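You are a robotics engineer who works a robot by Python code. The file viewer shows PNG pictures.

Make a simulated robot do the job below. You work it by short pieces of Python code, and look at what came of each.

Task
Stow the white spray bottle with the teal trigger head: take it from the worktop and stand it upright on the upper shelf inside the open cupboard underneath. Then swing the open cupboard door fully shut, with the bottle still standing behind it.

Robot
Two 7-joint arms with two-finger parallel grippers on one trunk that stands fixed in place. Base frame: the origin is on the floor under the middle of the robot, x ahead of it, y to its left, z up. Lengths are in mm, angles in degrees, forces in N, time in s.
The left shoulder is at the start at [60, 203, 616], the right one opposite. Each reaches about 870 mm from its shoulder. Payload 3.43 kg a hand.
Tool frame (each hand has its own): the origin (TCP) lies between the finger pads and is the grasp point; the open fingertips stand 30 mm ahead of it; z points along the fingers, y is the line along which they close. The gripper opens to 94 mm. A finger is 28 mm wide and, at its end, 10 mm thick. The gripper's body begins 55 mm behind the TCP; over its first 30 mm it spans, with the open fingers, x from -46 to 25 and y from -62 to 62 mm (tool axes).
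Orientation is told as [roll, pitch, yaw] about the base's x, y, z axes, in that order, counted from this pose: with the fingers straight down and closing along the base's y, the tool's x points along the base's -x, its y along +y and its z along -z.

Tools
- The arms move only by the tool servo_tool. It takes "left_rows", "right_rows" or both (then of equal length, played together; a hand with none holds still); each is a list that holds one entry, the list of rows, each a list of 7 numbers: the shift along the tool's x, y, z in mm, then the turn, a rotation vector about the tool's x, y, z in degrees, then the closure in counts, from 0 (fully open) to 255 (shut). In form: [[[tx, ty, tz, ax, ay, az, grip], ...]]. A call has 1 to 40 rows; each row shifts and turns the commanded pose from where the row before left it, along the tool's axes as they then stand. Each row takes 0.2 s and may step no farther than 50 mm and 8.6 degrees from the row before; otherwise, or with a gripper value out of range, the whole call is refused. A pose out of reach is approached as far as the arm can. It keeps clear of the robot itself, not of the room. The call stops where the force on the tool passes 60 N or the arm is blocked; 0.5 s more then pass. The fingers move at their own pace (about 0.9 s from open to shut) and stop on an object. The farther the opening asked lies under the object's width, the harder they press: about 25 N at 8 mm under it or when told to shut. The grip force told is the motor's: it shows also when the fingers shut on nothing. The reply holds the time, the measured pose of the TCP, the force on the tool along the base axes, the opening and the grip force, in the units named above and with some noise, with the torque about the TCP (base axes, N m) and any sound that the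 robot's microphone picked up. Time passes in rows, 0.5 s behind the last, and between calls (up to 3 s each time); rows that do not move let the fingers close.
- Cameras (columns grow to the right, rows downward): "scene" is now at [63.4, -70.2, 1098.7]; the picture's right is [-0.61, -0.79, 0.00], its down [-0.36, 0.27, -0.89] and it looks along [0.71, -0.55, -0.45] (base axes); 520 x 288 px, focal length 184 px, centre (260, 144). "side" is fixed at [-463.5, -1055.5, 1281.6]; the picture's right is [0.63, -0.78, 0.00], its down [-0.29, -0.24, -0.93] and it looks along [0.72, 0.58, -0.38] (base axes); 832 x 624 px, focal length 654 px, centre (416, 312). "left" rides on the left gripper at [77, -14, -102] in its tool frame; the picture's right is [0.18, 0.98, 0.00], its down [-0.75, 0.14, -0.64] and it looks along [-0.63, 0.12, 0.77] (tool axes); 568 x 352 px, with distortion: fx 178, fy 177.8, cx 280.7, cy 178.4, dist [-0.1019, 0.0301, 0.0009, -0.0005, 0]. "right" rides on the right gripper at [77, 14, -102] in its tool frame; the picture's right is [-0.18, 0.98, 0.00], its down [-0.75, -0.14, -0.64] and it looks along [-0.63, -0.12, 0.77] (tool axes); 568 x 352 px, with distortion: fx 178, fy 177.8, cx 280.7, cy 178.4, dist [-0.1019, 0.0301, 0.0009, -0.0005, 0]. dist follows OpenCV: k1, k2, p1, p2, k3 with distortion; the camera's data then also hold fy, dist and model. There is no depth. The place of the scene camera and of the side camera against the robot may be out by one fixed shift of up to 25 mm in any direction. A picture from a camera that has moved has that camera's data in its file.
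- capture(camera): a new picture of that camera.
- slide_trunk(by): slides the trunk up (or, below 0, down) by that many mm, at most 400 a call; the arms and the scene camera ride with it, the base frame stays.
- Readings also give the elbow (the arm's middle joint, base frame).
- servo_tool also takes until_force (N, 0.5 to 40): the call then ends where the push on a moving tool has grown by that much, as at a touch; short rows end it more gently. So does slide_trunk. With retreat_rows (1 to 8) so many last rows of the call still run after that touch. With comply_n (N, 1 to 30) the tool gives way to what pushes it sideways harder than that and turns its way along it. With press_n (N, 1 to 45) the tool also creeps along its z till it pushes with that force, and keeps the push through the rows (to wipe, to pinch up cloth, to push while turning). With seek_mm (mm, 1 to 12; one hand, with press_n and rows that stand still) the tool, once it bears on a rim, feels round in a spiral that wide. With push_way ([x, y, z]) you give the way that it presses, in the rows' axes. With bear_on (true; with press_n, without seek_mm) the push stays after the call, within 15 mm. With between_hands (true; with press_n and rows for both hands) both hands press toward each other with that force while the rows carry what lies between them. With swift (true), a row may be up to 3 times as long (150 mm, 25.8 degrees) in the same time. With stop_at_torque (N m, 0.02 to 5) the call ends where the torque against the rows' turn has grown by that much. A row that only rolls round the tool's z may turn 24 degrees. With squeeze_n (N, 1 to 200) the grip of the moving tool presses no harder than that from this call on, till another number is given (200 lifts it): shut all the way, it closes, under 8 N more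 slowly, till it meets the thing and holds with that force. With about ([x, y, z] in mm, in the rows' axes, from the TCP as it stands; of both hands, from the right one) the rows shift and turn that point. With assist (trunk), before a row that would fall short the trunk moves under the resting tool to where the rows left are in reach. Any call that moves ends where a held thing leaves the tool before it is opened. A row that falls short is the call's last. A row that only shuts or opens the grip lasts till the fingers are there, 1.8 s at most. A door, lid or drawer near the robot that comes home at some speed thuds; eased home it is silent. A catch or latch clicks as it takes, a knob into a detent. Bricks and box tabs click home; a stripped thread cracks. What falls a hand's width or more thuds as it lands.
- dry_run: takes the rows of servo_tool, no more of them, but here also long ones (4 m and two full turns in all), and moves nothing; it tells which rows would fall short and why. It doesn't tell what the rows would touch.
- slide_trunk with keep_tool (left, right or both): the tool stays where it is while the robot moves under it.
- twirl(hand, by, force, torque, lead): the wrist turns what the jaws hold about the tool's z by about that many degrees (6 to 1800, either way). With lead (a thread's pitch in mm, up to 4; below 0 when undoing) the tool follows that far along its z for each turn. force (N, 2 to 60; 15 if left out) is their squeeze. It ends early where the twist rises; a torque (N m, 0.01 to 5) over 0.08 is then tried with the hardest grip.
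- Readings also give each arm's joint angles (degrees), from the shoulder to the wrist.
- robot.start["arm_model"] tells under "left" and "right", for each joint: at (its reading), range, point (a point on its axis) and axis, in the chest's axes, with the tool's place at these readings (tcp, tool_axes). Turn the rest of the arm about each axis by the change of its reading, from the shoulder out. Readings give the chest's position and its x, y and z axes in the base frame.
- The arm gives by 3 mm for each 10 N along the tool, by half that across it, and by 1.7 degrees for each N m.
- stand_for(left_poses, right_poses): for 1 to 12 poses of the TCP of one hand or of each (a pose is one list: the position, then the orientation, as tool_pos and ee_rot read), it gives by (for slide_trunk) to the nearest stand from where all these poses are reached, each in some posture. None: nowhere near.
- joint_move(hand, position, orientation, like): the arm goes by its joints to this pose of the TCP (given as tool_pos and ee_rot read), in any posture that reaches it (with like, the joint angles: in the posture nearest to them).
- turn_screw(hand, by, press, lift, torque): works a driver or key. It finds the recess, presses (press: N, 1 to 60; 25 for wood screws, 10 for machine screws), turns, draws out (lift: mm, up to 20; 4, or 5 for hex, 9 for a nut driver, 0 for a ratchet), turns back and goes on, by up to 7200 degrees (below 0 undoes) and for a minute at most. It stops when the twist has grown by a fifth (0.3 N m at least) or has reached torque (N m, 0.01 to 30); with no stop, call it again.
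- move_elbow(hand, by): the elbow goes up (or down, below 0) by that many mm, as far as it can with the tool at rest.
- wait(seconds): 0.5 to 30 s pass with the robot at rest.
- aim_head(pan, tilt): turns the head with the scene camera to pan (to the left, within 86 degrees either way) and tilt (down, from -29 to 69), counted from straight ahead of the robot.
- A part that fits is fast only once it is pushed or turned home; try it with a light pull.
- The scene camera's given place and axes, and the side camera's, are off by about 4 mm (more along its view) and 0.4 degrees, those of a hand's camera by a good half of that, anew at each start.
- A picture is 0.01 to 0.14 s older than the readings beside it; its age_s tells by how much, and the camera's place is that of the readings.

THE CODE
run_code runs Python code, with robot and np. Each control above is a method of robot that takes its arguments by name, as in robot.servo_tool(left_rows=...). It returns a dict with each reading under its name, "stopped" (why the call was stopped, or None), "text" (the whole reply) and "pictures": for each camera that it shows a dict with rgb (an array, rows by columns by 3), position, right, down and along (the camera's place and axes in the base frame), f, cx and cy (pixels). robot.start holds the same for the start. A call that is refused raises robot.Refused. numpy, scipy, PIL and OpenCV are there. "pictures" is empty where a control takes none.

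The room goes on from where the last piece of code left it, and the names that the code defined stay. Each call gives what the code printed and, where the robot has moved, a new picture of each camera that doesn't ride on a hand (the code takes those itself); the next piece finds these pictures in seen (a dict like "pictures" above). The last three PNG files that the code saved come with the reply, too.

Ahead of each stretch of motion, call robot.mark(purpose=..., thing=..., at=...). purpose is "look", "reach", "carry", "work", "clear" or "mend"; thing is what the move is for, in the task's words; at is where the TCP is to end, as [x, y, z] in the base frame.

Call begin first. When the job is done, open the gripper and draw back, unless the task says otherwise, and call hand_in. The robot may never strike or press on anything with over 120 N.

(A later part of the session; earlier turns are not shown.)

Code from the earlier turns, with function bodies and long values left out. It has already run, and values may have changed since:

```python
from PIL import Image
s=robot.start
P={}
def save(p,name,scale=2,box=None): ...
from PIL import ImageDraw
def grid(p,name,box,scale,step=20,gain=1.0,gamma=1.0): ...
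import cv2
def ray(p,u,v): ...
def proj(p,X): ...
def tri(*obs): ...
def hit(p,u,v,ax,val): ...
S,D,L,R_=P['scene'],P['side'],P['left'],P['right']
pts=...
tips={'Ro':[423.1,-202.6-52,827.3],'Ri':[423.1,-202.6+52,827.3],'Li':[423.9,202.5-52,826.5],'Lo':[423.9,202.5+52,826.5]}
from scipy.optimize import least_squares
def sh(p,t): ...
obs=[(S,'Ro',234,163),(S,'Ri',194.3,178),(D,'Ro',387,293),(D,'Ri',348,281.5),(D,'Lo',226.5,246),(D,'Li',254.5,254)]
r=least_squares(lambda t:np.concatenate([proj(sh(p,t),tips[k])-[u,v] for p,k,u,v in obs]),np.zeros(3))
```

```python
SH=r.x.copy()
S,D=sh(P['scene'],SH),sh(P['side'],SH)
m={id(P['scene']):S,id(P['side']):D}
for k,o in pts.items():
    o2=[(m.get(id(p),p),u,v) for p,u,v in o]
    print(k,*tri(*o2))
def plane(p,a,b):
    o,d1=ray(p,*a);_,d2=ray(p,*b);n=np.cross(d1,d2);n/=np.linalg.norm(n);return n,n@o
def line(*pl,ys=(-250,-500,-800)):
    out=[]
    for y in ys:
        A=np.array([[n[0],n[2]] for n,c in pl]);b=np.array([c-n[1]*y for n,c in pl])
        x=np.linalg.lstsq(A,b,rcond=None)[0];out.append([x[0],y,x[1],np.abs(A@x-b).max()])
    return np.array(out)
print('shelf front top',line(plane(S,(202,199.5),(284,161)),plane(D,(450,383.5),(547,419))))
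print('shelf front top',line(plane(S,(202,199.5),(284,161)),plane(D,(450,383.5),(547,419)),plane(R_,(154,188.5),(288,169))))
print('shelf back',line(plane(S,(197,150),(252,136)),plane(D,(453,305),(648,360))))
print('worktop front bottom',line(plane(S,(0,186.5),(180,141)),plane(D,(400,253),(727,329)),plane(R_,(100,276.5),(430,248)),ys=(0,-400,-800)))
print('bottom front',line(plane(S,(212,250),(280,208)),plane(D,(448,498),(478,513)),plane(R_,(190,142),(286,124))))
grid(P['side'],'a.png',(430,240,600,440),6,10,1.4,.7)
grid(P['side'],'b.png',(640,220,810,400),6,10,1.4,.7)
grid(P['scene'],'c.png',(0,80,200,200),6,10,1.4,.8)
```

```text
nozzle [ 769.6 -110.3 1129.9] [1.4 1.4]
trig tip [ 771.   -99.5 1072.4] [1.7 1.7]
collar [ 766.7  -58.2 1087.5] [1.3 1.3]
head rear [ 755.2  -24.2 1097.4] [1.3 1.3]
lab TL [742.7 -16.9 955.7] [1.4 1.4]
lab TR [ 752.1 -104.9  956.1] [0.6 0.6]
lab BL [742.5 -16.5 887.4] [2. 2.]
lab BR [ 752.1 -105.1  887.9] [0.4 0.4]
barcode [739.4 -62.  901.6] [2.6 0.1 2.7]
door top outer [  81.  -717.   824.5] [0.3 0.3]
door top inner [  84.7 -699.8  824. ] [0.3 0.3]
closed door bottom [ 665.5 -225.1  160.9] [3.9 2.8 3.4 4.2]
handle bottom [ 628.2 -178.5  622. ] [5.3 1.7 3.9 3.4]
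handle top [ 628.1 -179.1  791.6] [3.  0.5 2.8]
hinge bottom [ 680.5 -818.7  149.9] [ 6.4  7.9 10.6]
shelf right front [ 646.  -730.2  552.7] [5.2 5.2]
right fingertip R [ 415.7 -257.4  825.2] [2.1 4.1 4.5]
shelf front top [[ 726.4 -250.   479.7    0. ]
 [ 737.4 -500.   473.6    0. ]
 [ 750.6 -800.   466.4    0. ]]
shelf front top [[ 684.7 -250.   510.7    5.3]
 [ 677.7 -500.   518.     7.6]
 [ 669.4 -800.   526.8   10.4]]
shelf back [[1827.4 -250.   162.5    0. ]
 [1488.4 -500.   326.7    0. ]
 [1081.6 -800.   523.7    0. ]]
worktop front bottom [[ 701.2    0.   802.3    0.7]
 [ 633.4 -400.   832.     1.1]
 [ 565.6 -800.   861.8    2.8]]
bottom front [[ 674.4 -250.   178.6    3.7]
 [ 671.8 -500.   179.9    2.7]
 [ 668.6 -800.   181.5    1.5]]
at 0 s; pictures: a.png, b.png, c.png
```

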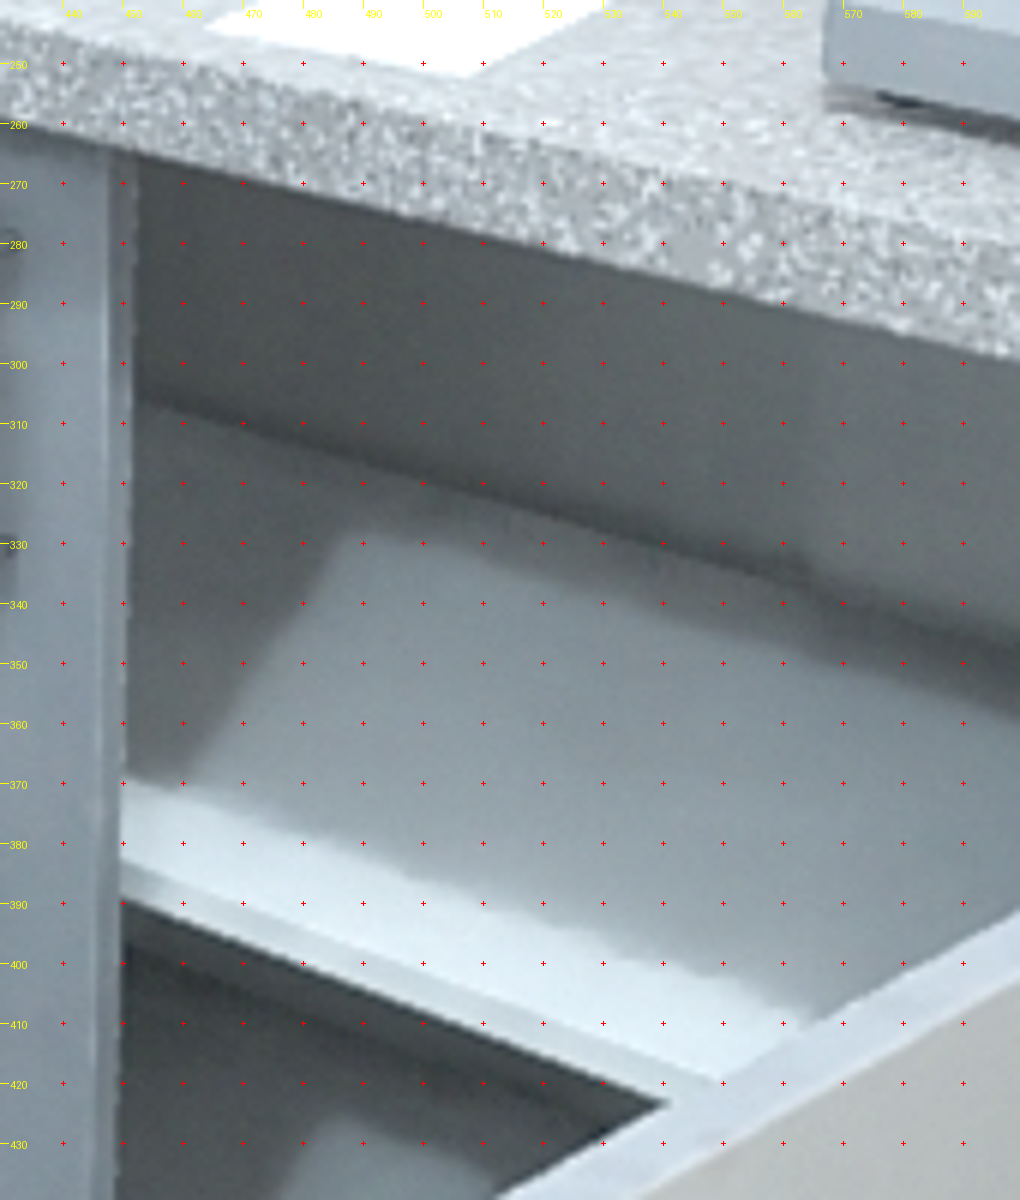

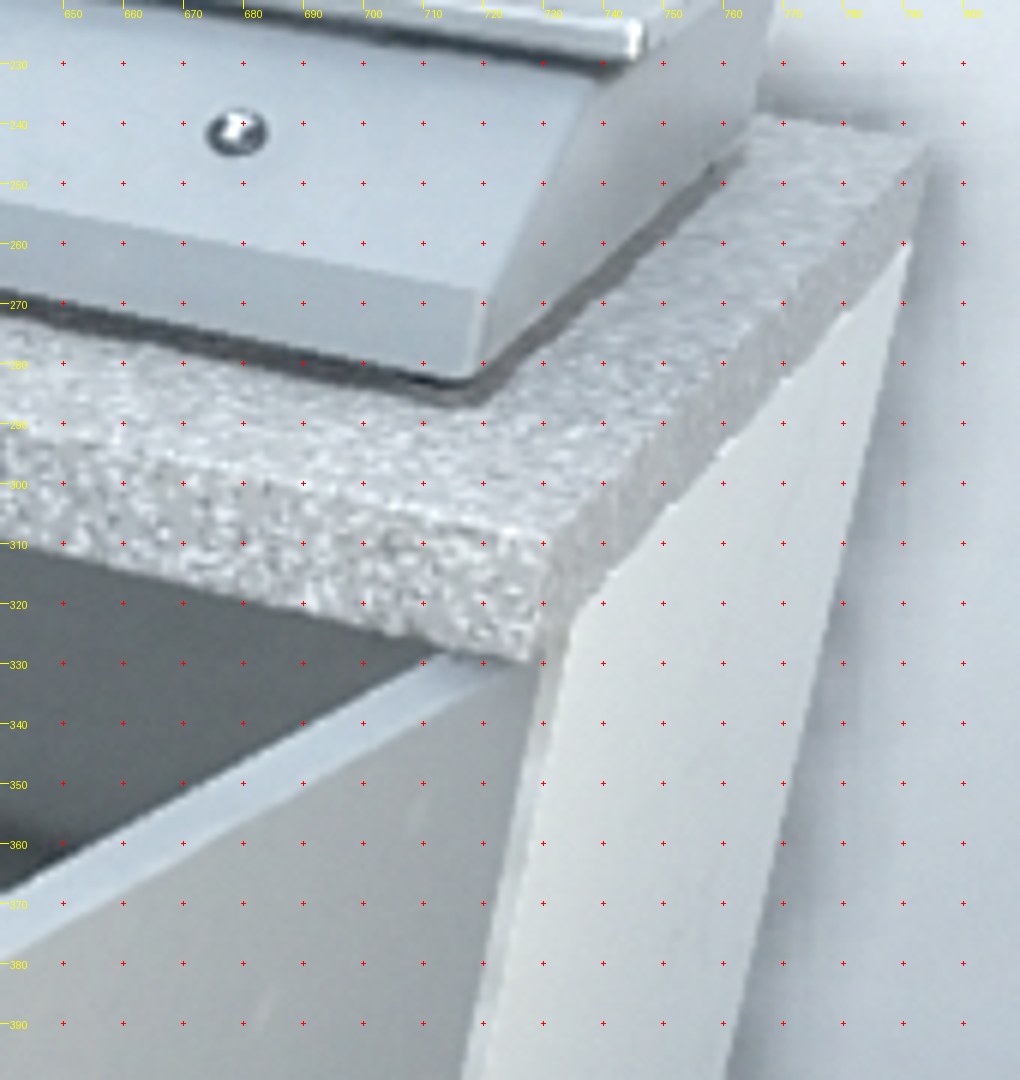

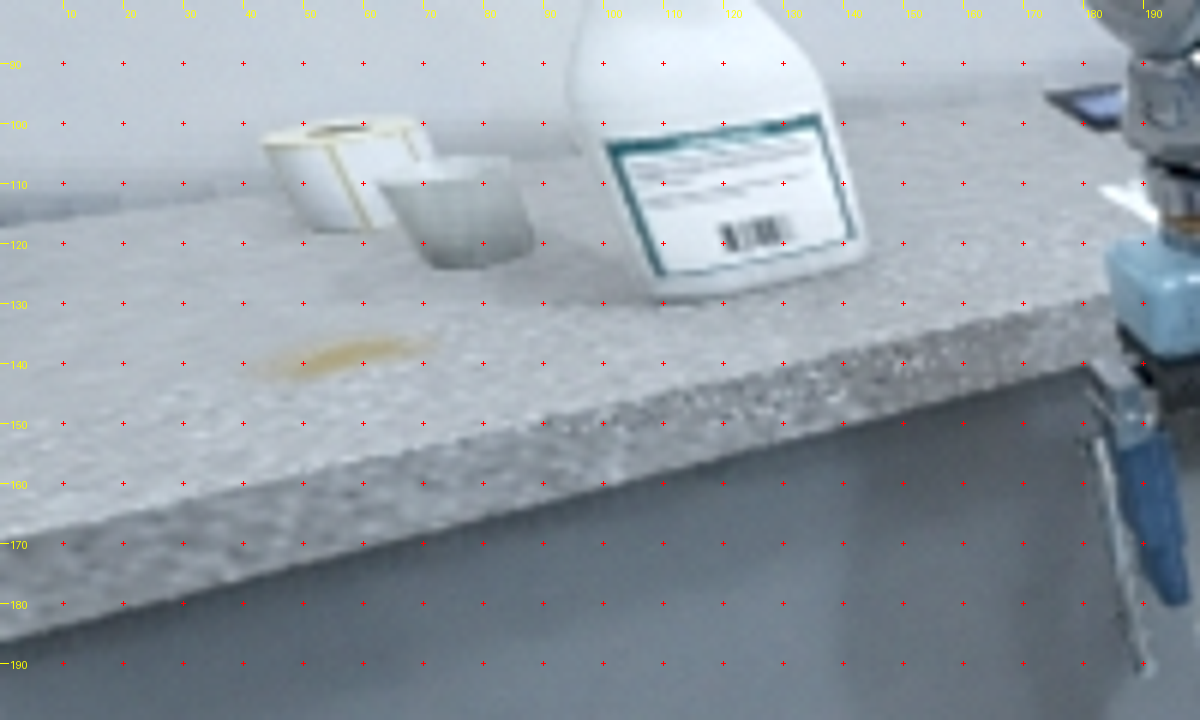

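```python
print('worktop underside edge')
for z in (825,830):
  for p,u,v in [(S,0,186.5),(S,100,160.5),(S,180,141),(S,255,121.5),(D,431,260),(D,599,299.5),(D,727,329.5),(R_,100,276.5),(R_,430,248),(L,5,240),(L,140,249.5)]:
    print(hit(p,u,v,2,z),end=' ')
  print()
print('worktop top edge')
for p,u,v in [(S,0,169),(S,100,147.5),(S,180,129.5),(D,450,247),(D,728,308.5),(L,10,270),(L,120,273)]:
    print(hit(p,u,v,0,645),end=' ')
print('\nshelf front top')
for z in (470,485,500,515):
  for p,u,v in [(S,202,199.5),(S,284,161),(D,450,383),(D,548,419.5),(R_,154,188.5),(R_,288,169),(L,5,129),(L,120,147.5)]:
    print(hit(p,u,v,2,z)[:2],end=' ')
  print(z)
print('shelf front bottom')
for z in (455,470,485,500):
  for p,u,v in [(S,202.5,202.3),(S,260,175),(D,450,389),(D,540,423),(R_,154,187.5),(R_,288,167.5),(L,5,127.5),(L,120,145.5)]:
    print(hit(p,u,v,2,z)[:2],end=' ')
  print(z)
print('door top edges')
for p,u,v in [(D,712,328),(D,641,367.5),(D,482.3,457),(D,727,330),(D,641,378),(D,493,463.5),(S,335,118.5),(S,448.5,162),(S,445,163.7)]:
    print(hit(p,u,v,2,824),end=' ')
print('\nfloor', hit(S,310,231,2,0),hit(R_,168,102,2,0))
print('bottle base')
for p,u,v in [(S,111,129.3),(S,125,127.5),(S,141,123.5),(D,402,220),(D,414,222.7),(D,426,223.7),(D,435,222),(L,90,295.5)]:
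    print(hit(p,u,v,2,868),end=' ')
print('\ncup',hit(S,76,124.5,2,868),hit(S,55,118,2,868))
```

```text
worktop underside edge
[654.4 196.8 825. ] [656.8  24.3 825. ] [ 649.4 -183.9  825. ] [ 650.8 -491.3  825. ] [ 648.4 -190.   825. ] [ 653.1 -589.3  825. ] [ 656.3 -818.9  825. ] [ 654.  -639.8  825. ] [648.3   2.5 825. ] [ 641.8 -162.8  825. ] [642.5  14.2 825. ] 
[643.1 192.  830. ] [645.5  22.7 830. ] [ 638.3 -181.5  830. ] [ 639.6 -483.1  830. ] [ 636.  -199.6  830. ] [ 640.6 -594.4  830. ] [ 643.7 -821.5  830. ] [ 642.6 -623.   830. ] [637.1  -4.7 830. ] [ 630.6 -149.5  830. ] [631.3  20.8 830. ] 
worktop top edge
[645.  177.1 867.9] [645.   11.8 865.7] [ 645.  -190.2  865.7] [ 645.  -244.3  866.3] [ 645.  -816.5  866.4] [ 645.  -119.6  861.6] [645.    5.5 861.6] 
shelf front top
[ 736.8 -243. ] [ 746.3 -784.3] [ 742.7 -182.9] [ 742.1 -463.7] [ 706.1 -764.6] [ 712.2 -231.7] [ 704.9 -586.3] [ 711.2 -283.1] 470
[ 720.4 -238.5] [ 729.7 -766.8] [ 720.1 -199. ] [ 719.5 -474.6] [ 695.1 -746.9] [ 701.  -230.4] [ 693.9 -562.5] [ 700.  -268.6] 485
[ 704.  -234.1] [ 713.  -749.2] [ 697.5 -215.1] [ 696.8 -485.4] [ 684.2 -729.2] [ 689.8 -229.1] [ 682.9 -538.7] [ 688.8 -254.1] 500
[ 687.6 -229.6] [ 696.4 -731.7] [ 674.8 -231.3] [ 674.2 -496.3] [ 673.2 -711.6] [ 678.7 -227.8] [ 671.8 -514.8] [ 677.5 -239.6] 515
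shelf front bottom
[ 734.3 -242.2] [ 738.4 -586.7] [ 739.3 -185.8] [ 739.2 -445.7] [ 712.2 -778.6] [ 716.8 -232. ] [ 710.3 -605.9] [ 714.  -294.5] 455
[ 718.3 -237.9] [ 722.4 -574.3] [ 717.2 -201.6] [ 717.  -456.7] [ 701.3 -761. ] [ 705.9 -230.7] [ 699.4 -582.2] [ 703.1 -280.1] 470
[ 702.3 -233.5] [ 706.3 -561.8] [ 695.  -217.3] [ 694.9 -467.7] [ 690.5 -743.5] [ 694.9 -229.4] [ 688.6 -558.5] [ 692.1 -265.7] 485
[ 686.3 -229.2] [ 690.2 -549.3] [ 672.8 -233.1] [ 672.7 -478.7] [ 679.6 -725.9] [ 683.9 -228.1] [ 677.7 -534.8] [ 681.1 -251.3] 500
door top edges
[ 649.4 -796.6  824. ] [ 428.  -757.9  824. ] [  85.1 -699.7  824. ] [ 656.5 -819.   824. ] [ 395.2 -770.6  824. ] [  82.1 -716.5  824. ] [ 469.6 -796.8  824. ] [  80.8 -717.8  824. ] [  84.5 -699.2  824. ] 
floor [ 520.5 -848.3    0. ] [ 494.4 -831.7    0. ]
bottle base
[773.2 -16.  868. ] [764.6 -52.5 868. ] [775.2 -99.3 868. ] [756.1 -15.2 868. ] [754.1 -55.4 868. ] [764.9 -84.4 868. ] [792.  -91.5 868. ] [745.  -78.5 868. ] 
cup [897.1  76.  868. ] [1033.9  144.   868. ]
at 0 s; pictures: none, as the robot has not moved
```

```python
from scipy.spatial.transform import Rotation as Ro, Slerp
C=np.array([766.7,-58.2,0]);nb=np.array([.994,.106,0]);tb=np.array([-.106,.994,0])
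def onb(p,u,v):
    o,d=ray(p,u,v);X=o+d*((C-o)@nb)/(d@nb);return np.array([(X-C)@tb,X[2]])
for k,(u,v) in {'top':(97,29),'collar tl':(92.5,47.7),'collar tr':(107,47.7),'collar bl':(95,55),'collar br':(109.3,55),'neck l':(96.7,56),'neck r':(108.3,56),'neck l2':(99.5,64),'neck r2':(111.5,64),'l3':(99.5,70),'r3':(116.5,70),'trig tip in':(119.5,57.3),'trig tip out':(122.2,57.3),'trig mid in':(117.5,50),'body l':(94,95),'body r':(137,95),'rear':(82.5,47.3)}.items(): print(k,onb(S,u,v))
for k,(u,v) in {'top':(419,108.3),'collar b':(418.3,134.5),'trig tip':(433.3,139)}.items(): print('side',k,onb(D,u,v))
R0=np.diag([-1.,1,-1])
def Rm(rpy): return Ro.from_euler('xyz',rpy,degrees=True).as_matrix()@R0
def rpy(R): return Ro.from_matrix(R@R0.T).as_euler('xyz',degrees=True)
print(Rm([0,-90,6]))
print(robot.stand_for(right_poses=[[767,-58,1060,0,-90,6],[767,-58,1085,0,-90,6],[780,-400,700,0,-90,-10],[540,-330,720,0,-90,-10]])['text'])
```

```text
top [  -8.  1141.2]
collar tl [  15.1 1097.4]
collar tr [ -16.1 1097.7]
collar bl [  15.4 1079.9]
collar br [ -15.9 1079.6]
neck l [  12.6 1077.4]
neck r [ -12.9 1077.1]
neck l2 [  12.7 1057.5]
neck r2 [ -14.1 1056.4]
l3 [  17.4 1042.3]
r3 [ -21.2 1040.1]
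trig tip in [ -38.1 1073.3]
trig tip out [ -44.6 1073.2]
trig mid in [ -38.7 1092.2]
body l [ 49.5 978.2]
body r [-53.8 963.3]
rear [  35.  1098.1]
side top [  -2.1 1137.3]
side collar b [  -0.3 1078.2]
side trig tip [ -41.6 1070.8]
[[-0.  -0.1  1. ]
 [-0.   1.   0.1]
 [-1.   0.  -0. ]]
by: None
at 0 s; pictures: scene, side
```

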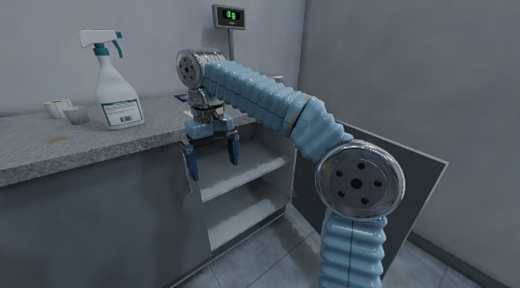

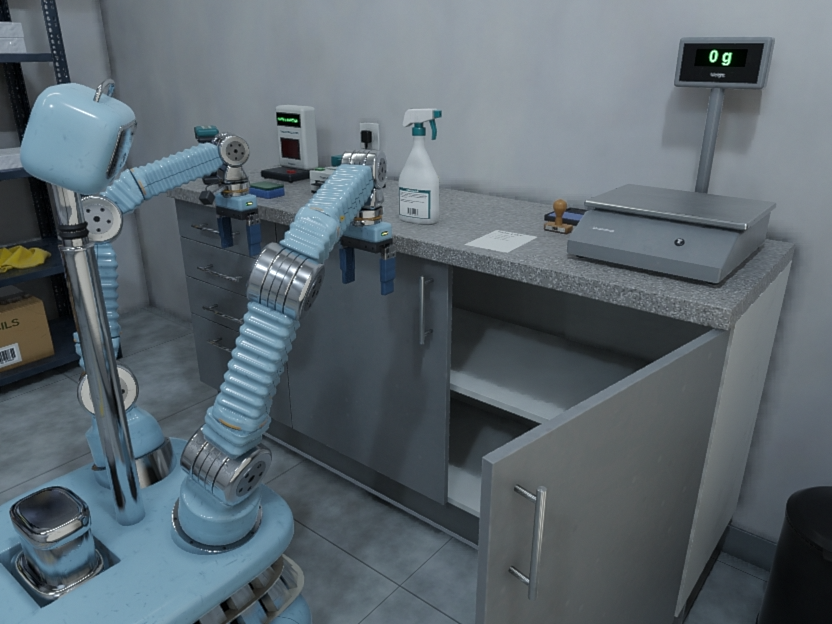

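```python
for p in [[767,-58,1060,0,-90,6],[767,-58,1070,0,-90,6],[767,-58,1085,0,-90,6],[767,-58,1060,0,-90,12],[767,-58,1075,0,-90,12],[750,-60,1080,0,-90,6],[780,-400,700,0,-90,-10],[540,-330,720,0,-90,-10],[580,-400,720,0,-90,-20]]:
    print(p,robot.stand_for(right_poses=[p])['text'])
AM=s['arm_model']['right']
def fk(q,chest=np.array([1.9,.8,616.5])):
    Rr=np.eye(3);t=np.zeros(3);pp=[]
    for i in range(7):
        a=np.array(AM['axis'][i]);p=np.array(AM['point'][i])
        pp.append(Rr@p+t+chest)
        Ri=Ro.from_rotvec(a/np.linalg.norm(a)*np.radians(q[i]-AM['at'][i])).as_matrix()
        t=t+Rr@(p-Ri@p);Rr=Rr@Ri
    return Rr@np.array(AM['tcp'])+t+chest,Rr@np.array(AM['tool_axes']).T,np.array(pp)
lo,hi=np.array(AM['range']).T
def ik(p,R,q0,cz,w=0.02):
    ch=np.array([1.9,.8,cz])
    def f(q):
        a,B,_=fk(q,ch);return np.r_[a-p,5*np.degrees(Ro.from_matrix(B@R.T).as_rotvec()),w*(q-q0)]
    r=least_squares(f,np.clip(q0,lo+.01,hi-.01),bounds=(lo,hi));return r.x,np.linalg.norm(r.fun[:6])
q0=np.array(AM['at'])
for e in (2,10,20,30,45,72,120,147):
    q=q0.copy();q[3]=e;pp=fk(q)[2];print(e,np.linalg.norm(pp[5]-pp[1]))
q,e=ik(np.array([767,-58,1060]),Rm([0,-90,6]),q0,695);print(q,e,fk(q,np.array([2,1,695]))[2])
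```

```text
[767, -58, 1060, 0, -90, 6] by: None
[767, -58, 1070, 0, -90, 6] by: None
[767, -58, 1085, 0, -90, 6] by: None
[767, -58, 1060, 0, -90, 12] by: None
[767, -58, 1075, 0, -90, 12] by: None
[750, -60, 1080, 0, -90, 6] by: None
[780, -400, 700, 0, -90, -10] by: 0.0
[540, -330, 720, 0, -90, -10] by: 0.0
[580, -400, 720, 0, -90, -20] by: 0.0
2 661.2196715404369
10 663.9008202800925
20 662.7108594911695
30 656.485196308507
45 637.8193579247079
72 577.1058340719705
120 393.9063130116
147 258.6959768234692
[-27.6  38.7  -4.8  48.2 -71.1  19.2  54. ] 0.043328133801809346 [[  61.1 -146.3  544.1]
 [  60.8 -201.8  696.2]
 [ 117.6 -201.4  782. ]
 [ 277.1 -182.6  964.5]
 [ 366.8 -157.5 1018.5]
 [ 563.2  -79.2 1060.1]
 [ 632.9  -71.9 1060.1]]
at 0 s; pictures: scene, side
```

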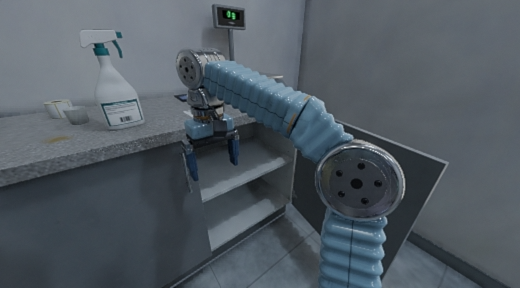

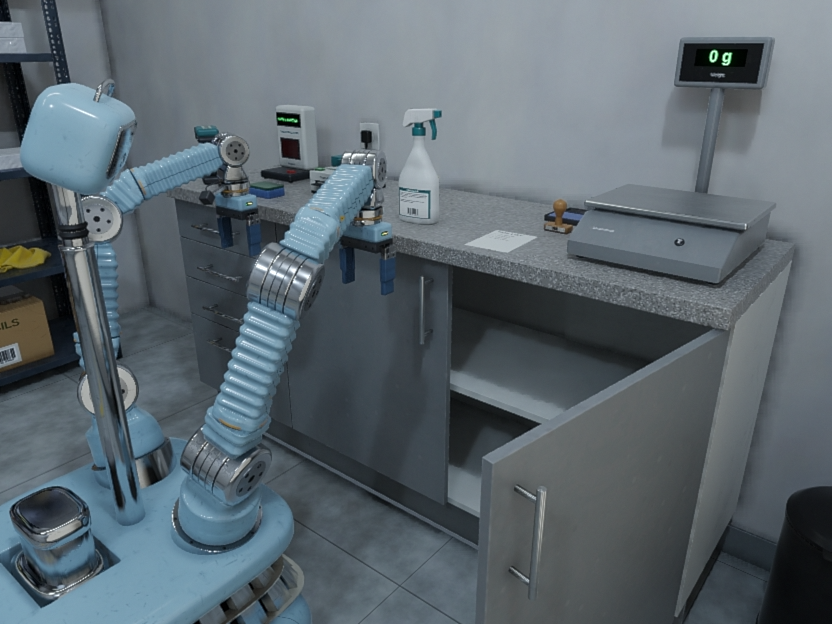

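```python
def torows(p0,Ra,poses):
    rows=[];p=np.array(p0,float);R=Ra
    for pn,Rn,g in poses:
        pn=np.array(pn,float)
        rows.append([*map(float,R.T@(pn-p)),*map(float,np.degrees(Ro.from_matrix(R.T@Rn).as_rotvec())),float(round(g))]);p,R=pn,Rn
    return rows
def seg(p0,Ra,p1,Rb,n,g0,g1=None,ease=False):
    g1=g0 if g1 is None else g1
    sl=Slerp([0,1],Ro.from_matrix([Ra,Rb]));out=[]
    for i in range(1,n+1):
        t=i/n
        if ease:t=.5-.5*np.cos(np.pi*t)
        out.append((np.array(p0,float)*(1-t)+np.array(p1,float)*t,sl(t).as_matrix(),g0+(g1-g0)*t))
    return out
p0=np.array(s['right_tool_pos']);Ra=Rm(s['right_ee_rot'])
for tgt,o in [([767,-58,1060],[0,-90,6]),([767,-58,1060-75],[0,-90,6]),([767,-58,1085-75],[0,-90,6]),([767,-58,1085-75],[0,-100,6])]:
    d=robot.dry_run(right_rows=[torows(p0,Ra,seg(p0,Ra,tgt,Rm(o),14,0))]);print(tgt,o,d['text'])
for p in [[767,-58,985,0,-90,6],[767,-58,1010,0,-90,6],[767,-58,1035,0,-90,6],[767,-58,1060,0,-100,6],[767,-58,1060,0,-110,6]]:
    print(p,robot.stand_for(right_poses=[p])['text'])
```

```text
[767, -58, 1060] [0, -90, 6] right hand would fall short: row 13, 14 (row 13: the arm is stretched; short by 15.0 mm and 3.0 degrees; the last pose is in reach with the trunk moved by 50.0 mm; with assist the robot looks for a place from which the rows are in reach)
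[767, -58, 985] [0, -90, 6] every row is in reach
[767, -58, 1010] [0, -90, 6] every row is in reach
[767, -58, 1010] [0, -100, 6] every row is in reach
[767, -58, 985, 0, -90, 6] by: None
[767, -58, 1010, 0, -90, 6] by: None
[767, -58, 1035, 0, -90, 6] by: None
[767, -58, 1060, 0, -100, 6] by: None
[767, -58, 1060, 0, -110, 6] by: None
at 0 s; pictures: scene, side
```

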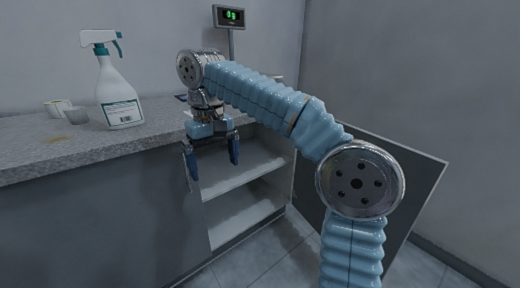

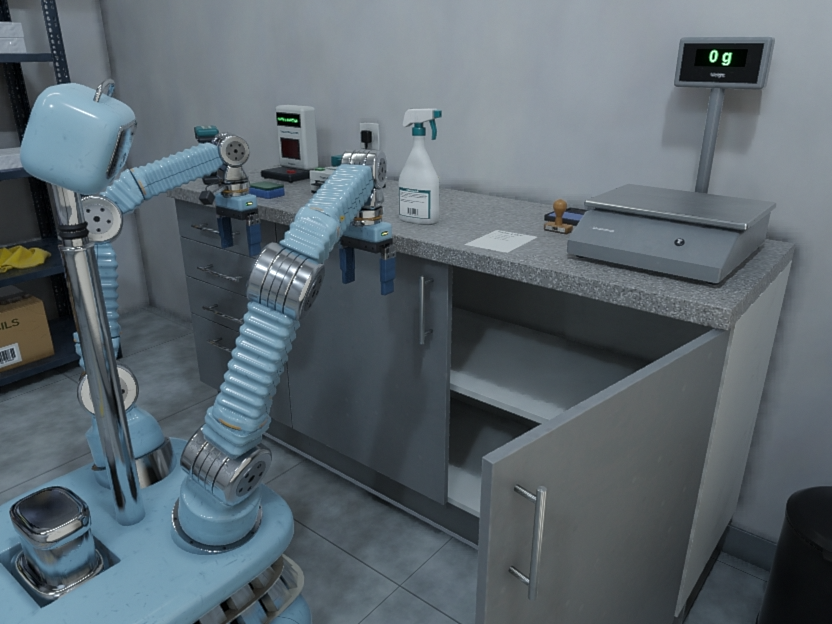

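```python
from scipy.interpolate import PchipInterpolator, CubicSpline
def chain(p0,Ra,wps):
    out=[];p,R=p0,Ra
    for pn,o,n in wps:
        Rn=Rm(o) if np.shape(o)==(3,) else o
        out+=seg(p,R,pn,Rn,n,0);p,R=pn,Rn
    return out
dz=np.array([0,0,75.])
W=[([665,-69,1062],[0,-90,6],8),([767,-58,1062],[0,-90,6],2),([762,-59,1082],[0,-90,6],1),([650,-170,1090],[0,-90,0],3),([570,-330,1060],[0,-90,-10],4),([570,-370,720],[0,-90,-12],7),([780,-410,720],[0,-90,-12],4),([780,-410,695],[0,-90,-12],1)]
ps=chain(p0+dz,Ra,W)
print(robot.dry_run(right_rows=[torows(p0+dz,Ra,ps)])['text'])
q=q0.copy()
for p,R,g in ps:
    q,e=ik(p,R,q,691.5);print(p,q,round(e,1),fk(q,np.array([2,1,691.5]))[2][3])
```

```text
every row is in reach
[ 453.3 -185.9  948.5] [-10.7   8.7  18.   71.9 -25.2  98.1  22.1] 0.0 [ 142.9 -290.8 1015.9]
[ 483.6 -169.2  964.7] [-12.3   8.6  19.   72.2 -29.4  88.4  23.7] 0.0 [ 141.2 -288.3 1017. ]
[ 513.8 -152.5  980.9] [-13.6   8.5  19.7  73.7 -34.3  77.7  26. ] 0.0 [ 139.8 -286.5 1017.8]
[ 544.  -135.8  997.1] [-14.6   8.7  19.8  75.9 -40.3  66.2  29.5] 0.0 [ 140.4 -284.6 1018.2]
[ 574.3 -119.1 1013.4] [-15.8   9.6  19.3  78.2 -48.3  54.5  35.1] 0.0 [ 144.7 -281.6 1017.8]
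[ 604.5 -102.4 1029.6] [-17.4  11.4  17.7  80.  -60.   43.2  44.2] 0.0 [ 154.2 -276.2 1016.5]
[ 634.8  -85.7 1045.8] [-19.7  14.4  14.6  80.5 -77.6  33.6  59.1] 0.0 [ 169.7 -266.8 1013.7]
[ 665.  -69. 1062.] [ -19.8   19.    14.    79.  -103.8   28.3   81.7] 0.0 [ 194.  -255.2 1006.6]
[ 716.   -63.5 1062. ] [-18.8  28.2  14.6  65.4 -97.8  26.5  72.1] 0.0 [ 240.4 -233.1  985.8]
[ 767.  -58. 1062.] [-17.1  40.1  20.1  46.4 -87.8  27.   54.3] 0.0 [ 293.  -204.6  948. ]
[ 762.  -59. 1082.] [-17.5  41.2  23.3  41.4 -83.4  29.5  46.4] 0.0 [ 295.5 -199.1  945.7]
[ 724.7  -96.  1084.7] [-14.5  29.4  19.8  58.8 -90.3  28.1  60.3] 0.0 [ 249.  -240.6  979.4]
[ 687.3 -133.  1087.3] [-12.   20.   18.2  70.6 -93.8  27.3  67.7] 0.0 [ 204.3 -268.6  999.4]
[ 650. -170. 1090.] [ -9.6  11.5  16.9  79.7 -94.6  26.3  71.4] 0.0 [ 159.7 -288.7 1011.7]
[ 630.  -210.  1082.5] [ -7.    6.   14.8  85.7 -96.9  24.2  75.5] 0.0 [ 129.8 -300.7 1016.1]
[ 610. -250. 1075.] [ -4.4   1.1  12.4  90.7 -99.1  21.8  78.9] 0.0 [ 101.6 -308.8 1018.3]
[ 590.  -290.  1067.5] [  -2.1   -3.4    9.6   94.9 -101.5   19.1   82. ] 0.0 [  75.8 -313.8 1018.8]
[ 570. -330. 1060.] [  -0.    -7.3    6.3   98.2 -104.5   16.2   85.1] 0.0 [  52.8 -316.4 1018.2]
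[ 570.  -335.7 1011.4] [  -6.2   -7.7   -2.5  106.6 -132.2   18.2  112.7] 0.0 [  50.4 -322.6 1015.8]
[ 570.  -341.4  962.9] [  -9.9   -7.1   -9.4  113.8 -152.5   23.   132.8] 0.0 [  54.7 -326.7 1014.4]
[ 570.  -347.1  914.3] [ -28.2   -5.8  -30.5  120.  -164.    30.   142.8] 0.1 [  65.9 -336.9 1010.3]
[ 570.  -352.9  865.7] [ -79.8  -14.3  -79.2  125.  -164.    39.8  132.8] 0.0 [  81.8 -394.8  978.1]
[ 570.  -358.6  817.1] [ -92.1  -32.7  -86.4  128.7 -164.    50.2  115.4] 0.0 [ 103.6 -472.2  902.9]
[ 570.  -364.3  768.6] [ -98.8  -72.   -77.3  131.2 -164.    62.9   75.4] 0.1 [ 145.6 -536.4  692. ]
[ 570. -370.  720.] [ -97.9  -84.   -76.1  131.8 -164.    62.2   63.8] 17.5 [ 142.8 -529.3  620.8]
[ 622.5 -380.   720. ] [-103.9  -84.   -77.4  120.8 -164.    57.3   61.6] 19.8 [ 177.6 -519.2  623.6]
[ 675. -390.  720.] [-110.2  -84.   -78.7  109.1 -164.    51.7   59.5] 20.7 [ 212.4 -505.1  628.1]
[ 727.5 -400.   720. ] [-117.1  -84.   -79.8   96.1 -164.    45.5   57.4] 20.1 [ 247.9 -485.9  634.4]
[ 780. -410.  720.] [-124.8  -84.   -80.8   81.2 -164.    38.2   55.2] 17.5 [ 284.8 -459.7  643.3]
[ 780. -410.  695.] [-123.8  -84.   -83.4   81.1 -164.    36.5   57. ] 25.4 [ 280.6 -462.7  640.5]
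at 0 s; pictures: scene, side
```

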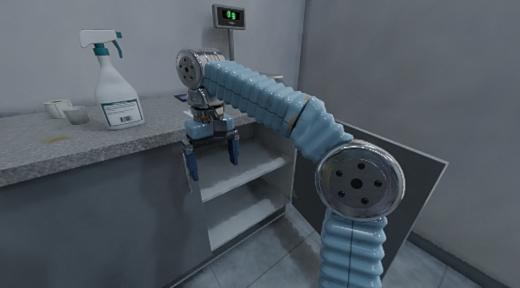

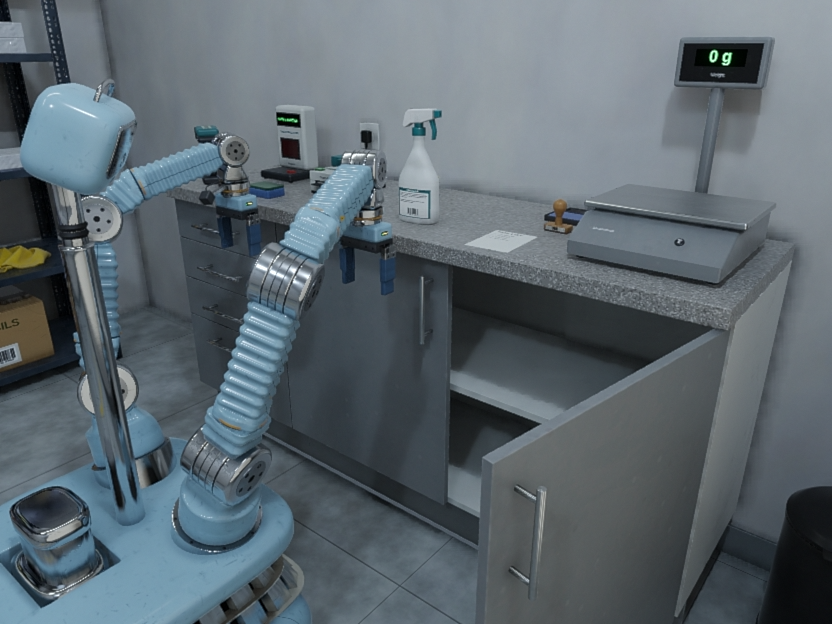

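```python
def sim(ps,q,cz=691.5,show=2):
    Q=[]
    for i,(p,R,g) in enumerate(ps):
        q,e=ik(p,R,q,cz);Q.append(q)
        pp=fk(q,np.array([2,1,cz]))[2]
        if show and (i%show==0 or i==len(ps)-1): print(i,p,q,round(e,1),pp[3],pp[5])
    return np.array(Q)
for yw,y in [(-30,-440),(-38,-460)]:
    W=[([665,-69,1062],[0,-90,6],8),([767,-58,1062],[0,-90,6],2),([762,-59,1082],[0,-90,6],1),([650,-170,1090],[0,-90,-5],3),([565,-310,1060],[0,-90,-20],4),([565,-370,720],[0,-90,yw],7),([780,y,720],[0,-90,yw],4),([780,y,695],[0,-90,yw],1)]
    ps=chain(p0+dz,Ra,W)
    d=robot.dry_run(right_rows=[torows(p0+dz,Ra,ps)]);print(d.keys(),d['text'])
    Q=sim(ps[:16],q0,show=0);sim(ps[16:],Q[-1])
```

```text
dict_keys(['stopped', 'text', 'every row is in reach', 'pictures']) every row is in reach
0 [ 586.2 -275.  1067.5] [  -7.4   -1.1   11.5   95.3 -105.2   35.4   85.8] 0.0 [  88.  -309.4 1019.5] [ 389.5 -217.4 1067.5]
2 [ 565.  -318.6 1011.4] [  -4.6   -5.4    7.3  107.6 -119.    37.3  102.4] 0.0 [  63.6 -315.5 1018.6] [ 374.3 -243.5 1011.5]
4 [ 565.  -335.7  914.3] [  -2.1   -2.2    3.2  120.8 -139.    45.6  126.1] 0.0 [  83.6 -317.2 1017.2] [ 378.2 -251.2  914.3]
6 [ 565.  -352.9  817.1] [   2.     6.4    0.   129.2 -152.2   58.5  142.7] 0.0 [ 134.8 -319.8 1008.5] [ 382.7 -259.2  817.2]
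8 [ 565. -370.  720.] [   6.7   19.8   -2.6  132.3 -160.    73.2  153.9] 0.0 [ 209.6 -326.4  978.1] [ 387.5 -267.3  720.1]
10 [ 672.5 -405.   720. ] [   8.5   31.    -3.3  108.2 -160.1   60.4  151.1] 0.0 [ 265.9 -327.   940.5] [ 495.  -302.3  720. ]
12 [ 780. -440.  720.] [   9.9   45.4   -3.9   78.  -157.    45.1  145.8] 0.0 [ 326.1 -321.5  878.3] [ 602.5 -337.3  720. ]
13 [ 780. -440.  695.] [  10.9   47.7   -3.8   78.2 -158.9   47.3  147.9] 0.0 [ 333.6 -323.3  865.8] [ 602.5 -337.3  695. ]
dict_keys(['stopped', 'text', 'every row is in reach', 'pictures']) every row is in reach
0 [ 586.2 -275.  1067.5] [  -7.4   -1.1   11.5   95.3 -105.2   35.4   85.8] 0.0 [  88.  -309.4 1019.5] [ 389.5 -217.4 1067.5]
2 [ 565.  -318.6 1011.4] [  -4.7   -5.     7.8  107.5 -118.4   39.   102. ] 0.0 [  66.  -315.  1018.7] [ 375.8 -239.7 1011.5]
4 [ 565.  -335.7  914.3] [  -2.3   -0.9    4.7  120.1 -134.9   49.9  123.4] 0.0 [  91.3 -315.7 1017.1] [ 383.6 -240.2  914.3]
6 [ 565.  -352.9  817.1] [   1.     8.6    2.1  127.8 -144.3   64.   138.4] 0.0 [ 147.4 -316.5 1006.5] [ 392.9 -241.5  817.2]
8 [ 565. -370.  720.] [   4.5   22.5   -0.5  129.9 -148.7   78.3  149.8] 0.0 [ 224.6 -318.3  973.3] [ 403.5 -243.6  720.1]
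10 [ 672.5 -415.   720. ] [   7.6   33.2   -2.   105.2 -150.3   64.7  145.2] 0.0 [ 276.7 -321.7  933.8] [ 511.  -288.6  720. ]
12 [ 780. -460.  720.] [  10.1   48.    -2.6   73.2 -146.8   48.7  137.1] 0.0 [ 335.4 -318.8  866. ] [ 618.5 -333.6  720. ]
13 [ 780. -460.  695.] [  10.9   50.3   -2.7   73.4 -148.7   50.4  139.7] 0.0 [ 342.2 -320.1  853.7] [ 618.5 -333.6  695. ]
at 0 s; pictures: scene, side
```

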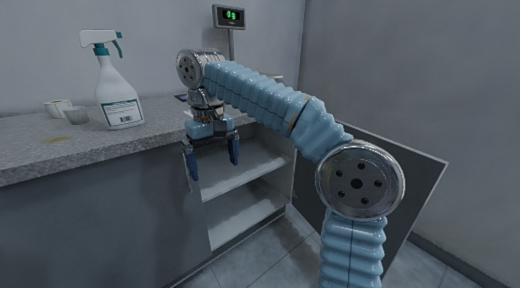

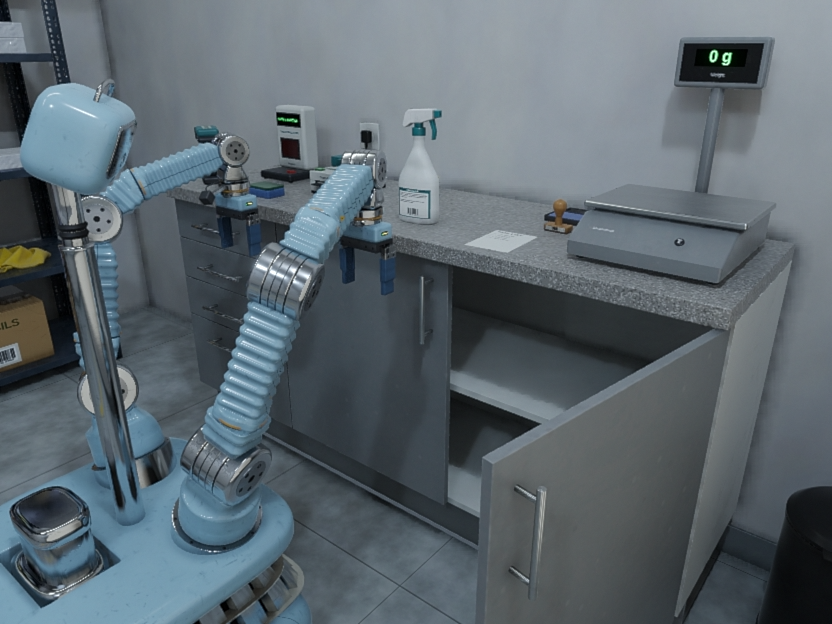

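```python
def cur(r): return np.array(r['right_tool_pos'],float),Rm(r['right_ee_rot'])
def show(r):
    print('stopped',r['stopped'])
    print('\n'.join(l for l in r['text'].split('\n') if not l.startswith('left_')))
def smooth(p0,Ra,wps,n,g0,g1=None,ts=None):
    Ps=np.array([p0]+[w[0] for w in wps],float)
    Rs=[Ra]+[Rm(w[1]) if np.shape(w[1])==(3,) else w[1] for w in wps]
    if ts is None:
        d=[max(np.linalg.norm(Ps[i+1]-Ps[i]),5*np.degrees(Ro.from_matrix(Rs[i].T@Rs[i+1]).magnitude())) for i in range(len(wps))]
        ts=np.r_[0,np.cumsum(d)]/np.sum(d)
    f=PchipInterpolator(ts,Ps);sl=Slerp(ts,Ro.from_matrix(Rs))
    v=np.minimum(1,np.minimum(np.arange(1,n+1),np.arange(n,0,-1))/3.);T=np.clip(np.cumsum(v)/v.sum(),0,1)
    g1=g0 if g1 is None else g1
    return [(f(t),sl(min(t,ts[-1])).as_matrix(),g0+(g1-g0)*min(1,t*1.5)) for t in T]
def chk(rows):
    a=np.array(rows);print('rows',len(a),'max step',np.linalg.norm(a[:,:3],axis=1).max().round(1),np.linalg.norm(a[:,3:6],axis=1).max().round(1))
G=np.array([766.7,-58.2,1062]);pre=G-85*nb
robot.mark(purpose='reach',thing='white spray bottle with the teal trigger head',at=G.tolist())
r=robot.slide_trunk(by=75);show(r)
p,R=cur(r)
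rows=torows(p,R,smooth(p,R,[(pre,[0,-90,6])],14,0,134));chk(rows)
d=robot.dry_run(right_rows=[rows]);print(d['text'])
if 'every row' in d['text']:
    r=robot.servo_tool(right_rows=[rows]);show(r)
    H1=robot.capture(camera='right')['pictures']['right'];grid(H1,'a.png',(0,0,568,352),2.4,20)
```

```text
stopped None
clock: 1.5
right_tool_pos: [425.6, -203.7, 931.6]
right_ee_rot: [0.0, 0.0, -0.2]
right_wrist_force: [-0.4, 0.9, 0.3]
right_ft_torque: [-0.02, -0.02, 0.02]
right_gripper_width: 93.7
right_gripper_force: 0.1
right_joint angles: [-9.0, 8.8, 16.8, 72.3, -21.5, 107.1, 20.9]
right_elbow: [144.9, -294.1, 1012.1]
trunk travel left (down, up): [-246.0, 4.0]
chest position: [1.1, -0.2, 690.3]
chest axes: [[1.0, 0.0, -0.002], [0.0, 1.0, 0.0001], [0.002, -0.0001, 1.0]]
head pan, tilt: [-37.6, 26.6]
rows 14 max step 26.5 7.5
every row is in reach
stopped None
clock: 5.4
right_tool_pos: [679.6, -65.3, 1064.1]
right_ee_rot: [23.8, -89.8, -17.7]
right_wrist_force: [-0.8, 0.4, -0.2]
right_ft_torque: [0.05, 0.0, 0.0]
right_gripper_width: 44.9
right_gripper_force: 0.1
right_joint angles: [-24.9, 21.3, 6.9, 74.3, -98.7, 26.0, 78.1]
right_elbow: [200.4, -243.9, 1002.3]
right joints allow a turn about the tool's z of: [90.0, -250.0]
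trunk travel left (down, up): [-246.0, 4.0]
chest position: [1.2, -0.0, 690.4]
chest axes: [[1.0, 0.0, -0.0022], [0.0, 1.0, -0.0003], [0.0022, 0.0003, 1.0]]
head pan, tilt: [-37.6, 26.6]
at 5 s; pictures: scene, side, a.png
```

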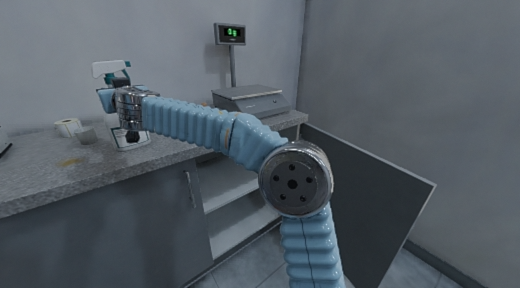

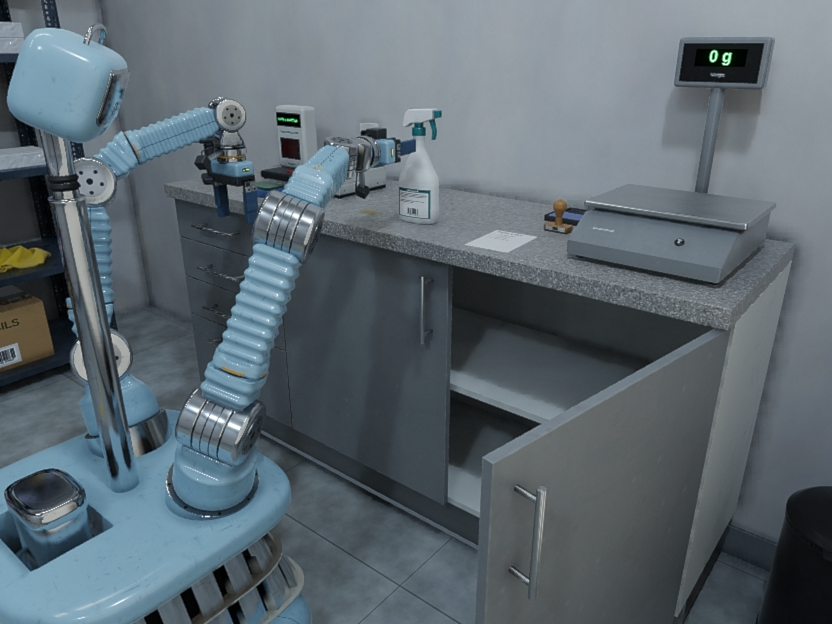

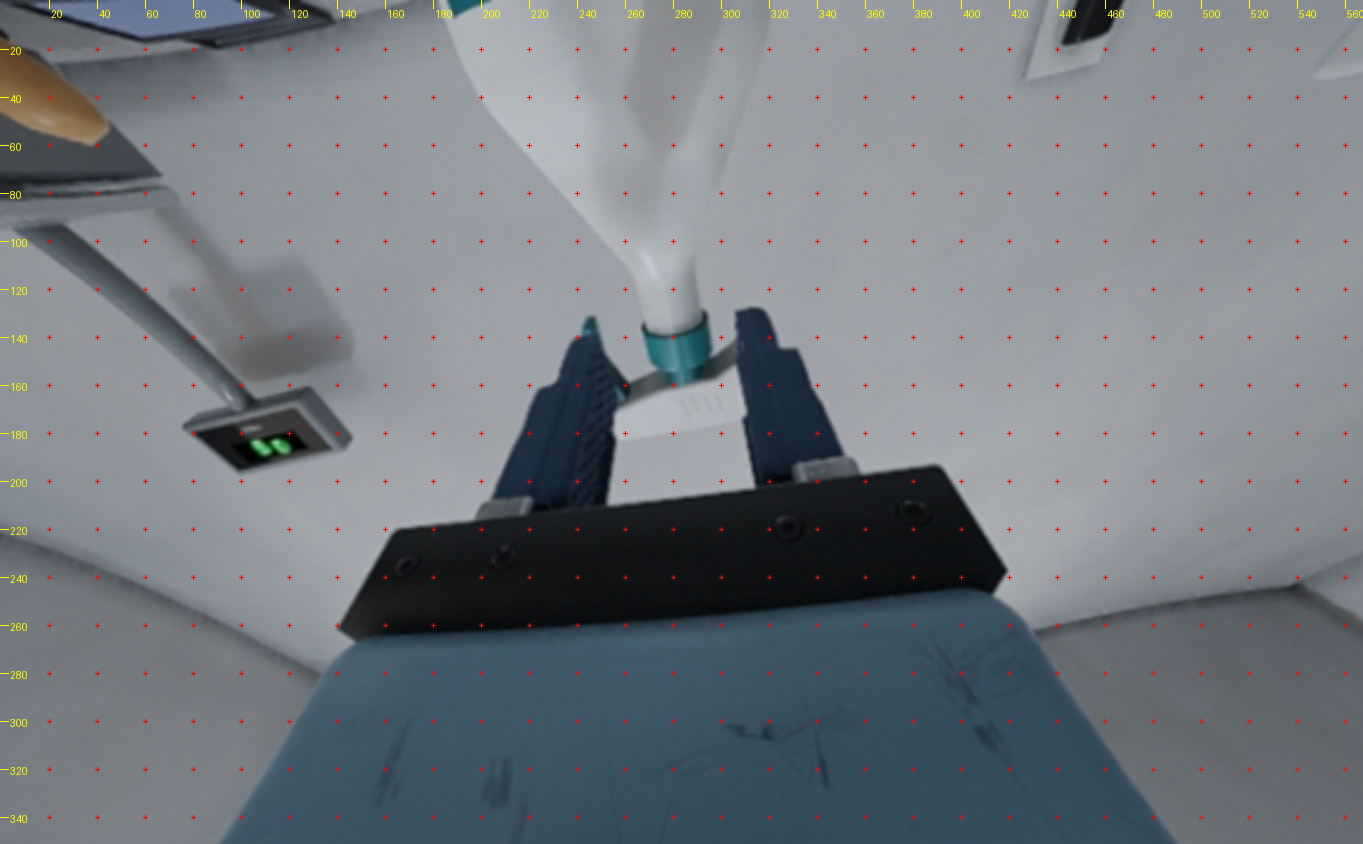

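```python
p,R=cur(r)
print(H1['position'],p+R@np.array([77,14,-102]))
for X in ([766.7,-58.2,1079],[766.7,-58.2,1097.5],[766.7,-58.2,1062],[771,-99.5,1072.4]): print(X,proj(H1,X))
for X in ([14,22.4,30],[14,-22.4,30],[14,32.4,30],[14,-32.4,30],[-14,-22.4,30]): print(X,proj(H1,p+R@np.array(X)))
print(tri((H1,245.3,132.5),(S,120.7,57),(D,433.3,139)))
print(tri((H1,280.7,133),(S,102.1,55),(D,418.3,134.5)))
grid(H1,'a.png',(210,90,350,210),8,10,1.2,.8)
```

```text
[577.2 -61.6 986.7] [576.4 -62.1 987.4]
[766.7, -58.2, 1079] [281.  136.5]
[766.7, -58.2, 1097.5] [283.8 150.1]
[766.7, -58.2, 1062] [278.2 122.8]
[771, -99.5, 1072.4] [245.  137.7]
[14, 22.4, 30] [305.  131.4]
[14, -22.4, 30] [250.6 140.8]
[14, 32.4, 30] [317.6 129.4]
[14, -32.4, 30] [239.  142.9]
[-14, -22.4, 30] [259.4 167.7]
(array([ 775.4,  -98.2, 1070.9]), array([2.6, 3.3, 1.7]))
(array([ 769.9,  -57.4, 1078. ]), array([1.7, 1.8, 1.2]))
at 5 s; pictures: a.png
```

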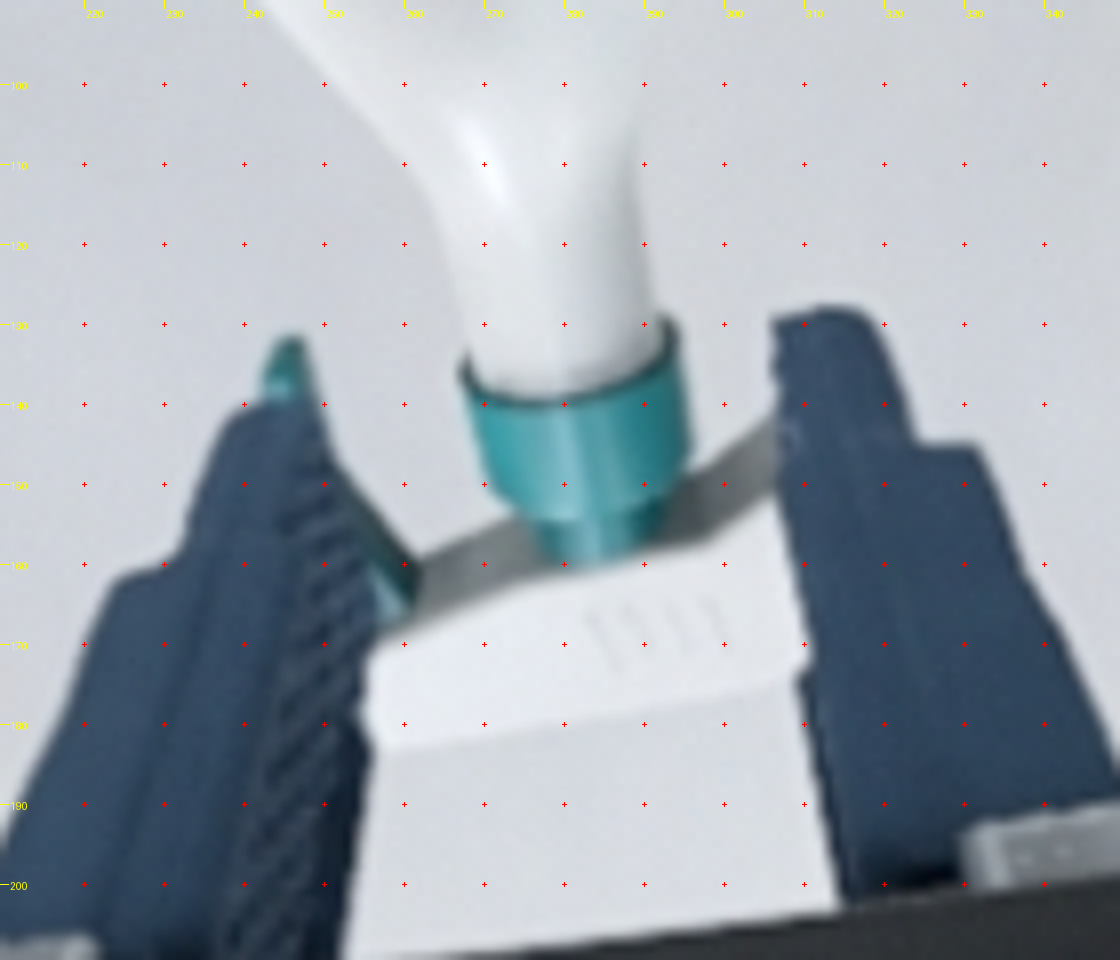

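```python
C=np.array([769.5,-57.8,0])
for k,(u,v) in {'collar l':(267,135.5),'collar r':(293.5,130),'nl':(268,132),'nr':(291.5,128),'nl2':(265.3,120),'nr2':(290,116),'nl3':(263,113),'nr3':(289,109),'nl4':(258.5,107),'nr4':(289,101),'nl5':(251,99),'nr5':(291,93),'trig':(245.3,133)}.items(): print(k,onb(H1,u,v))
grid(H1,'a.png',(230,70,330,165),10,10,1.9,2.2)
# finger step
for u,v in [(323.5,145),(331.5,145),(232.5,158.5),(223,162)]:
    o,d=ray(H1,u,v+1.5);o=R.T@(o-p);d=R.T@d;print(o+d*(14-o[0])/d[0])
```

```text
collar l [ -16.3 1076. ]
collar r [  15.3 1074.9]
nl [ -14.1 1071.9]
nr [  13.4 1072.1]
nl2 [ -13.8 1057.2]
nr2 [  13.9 1057.8]
nl3 [ -14.3 1049. ]
nr3 [  14. 1050.]
nl4 [ -17.4 1041.7]
nr4 [  15.4 1041.7]
nl5 [ -23.  1032.1]
nr5 [  18.7 1034.1]
trig [ -40.3 1068. ]
[14.  31.9  3.1]
[14.  36.9  1.5]
[ 14.  -32.5   4.7]
[ 14.  -39.2   2.2]
at 5 s; pictures: a.png
```

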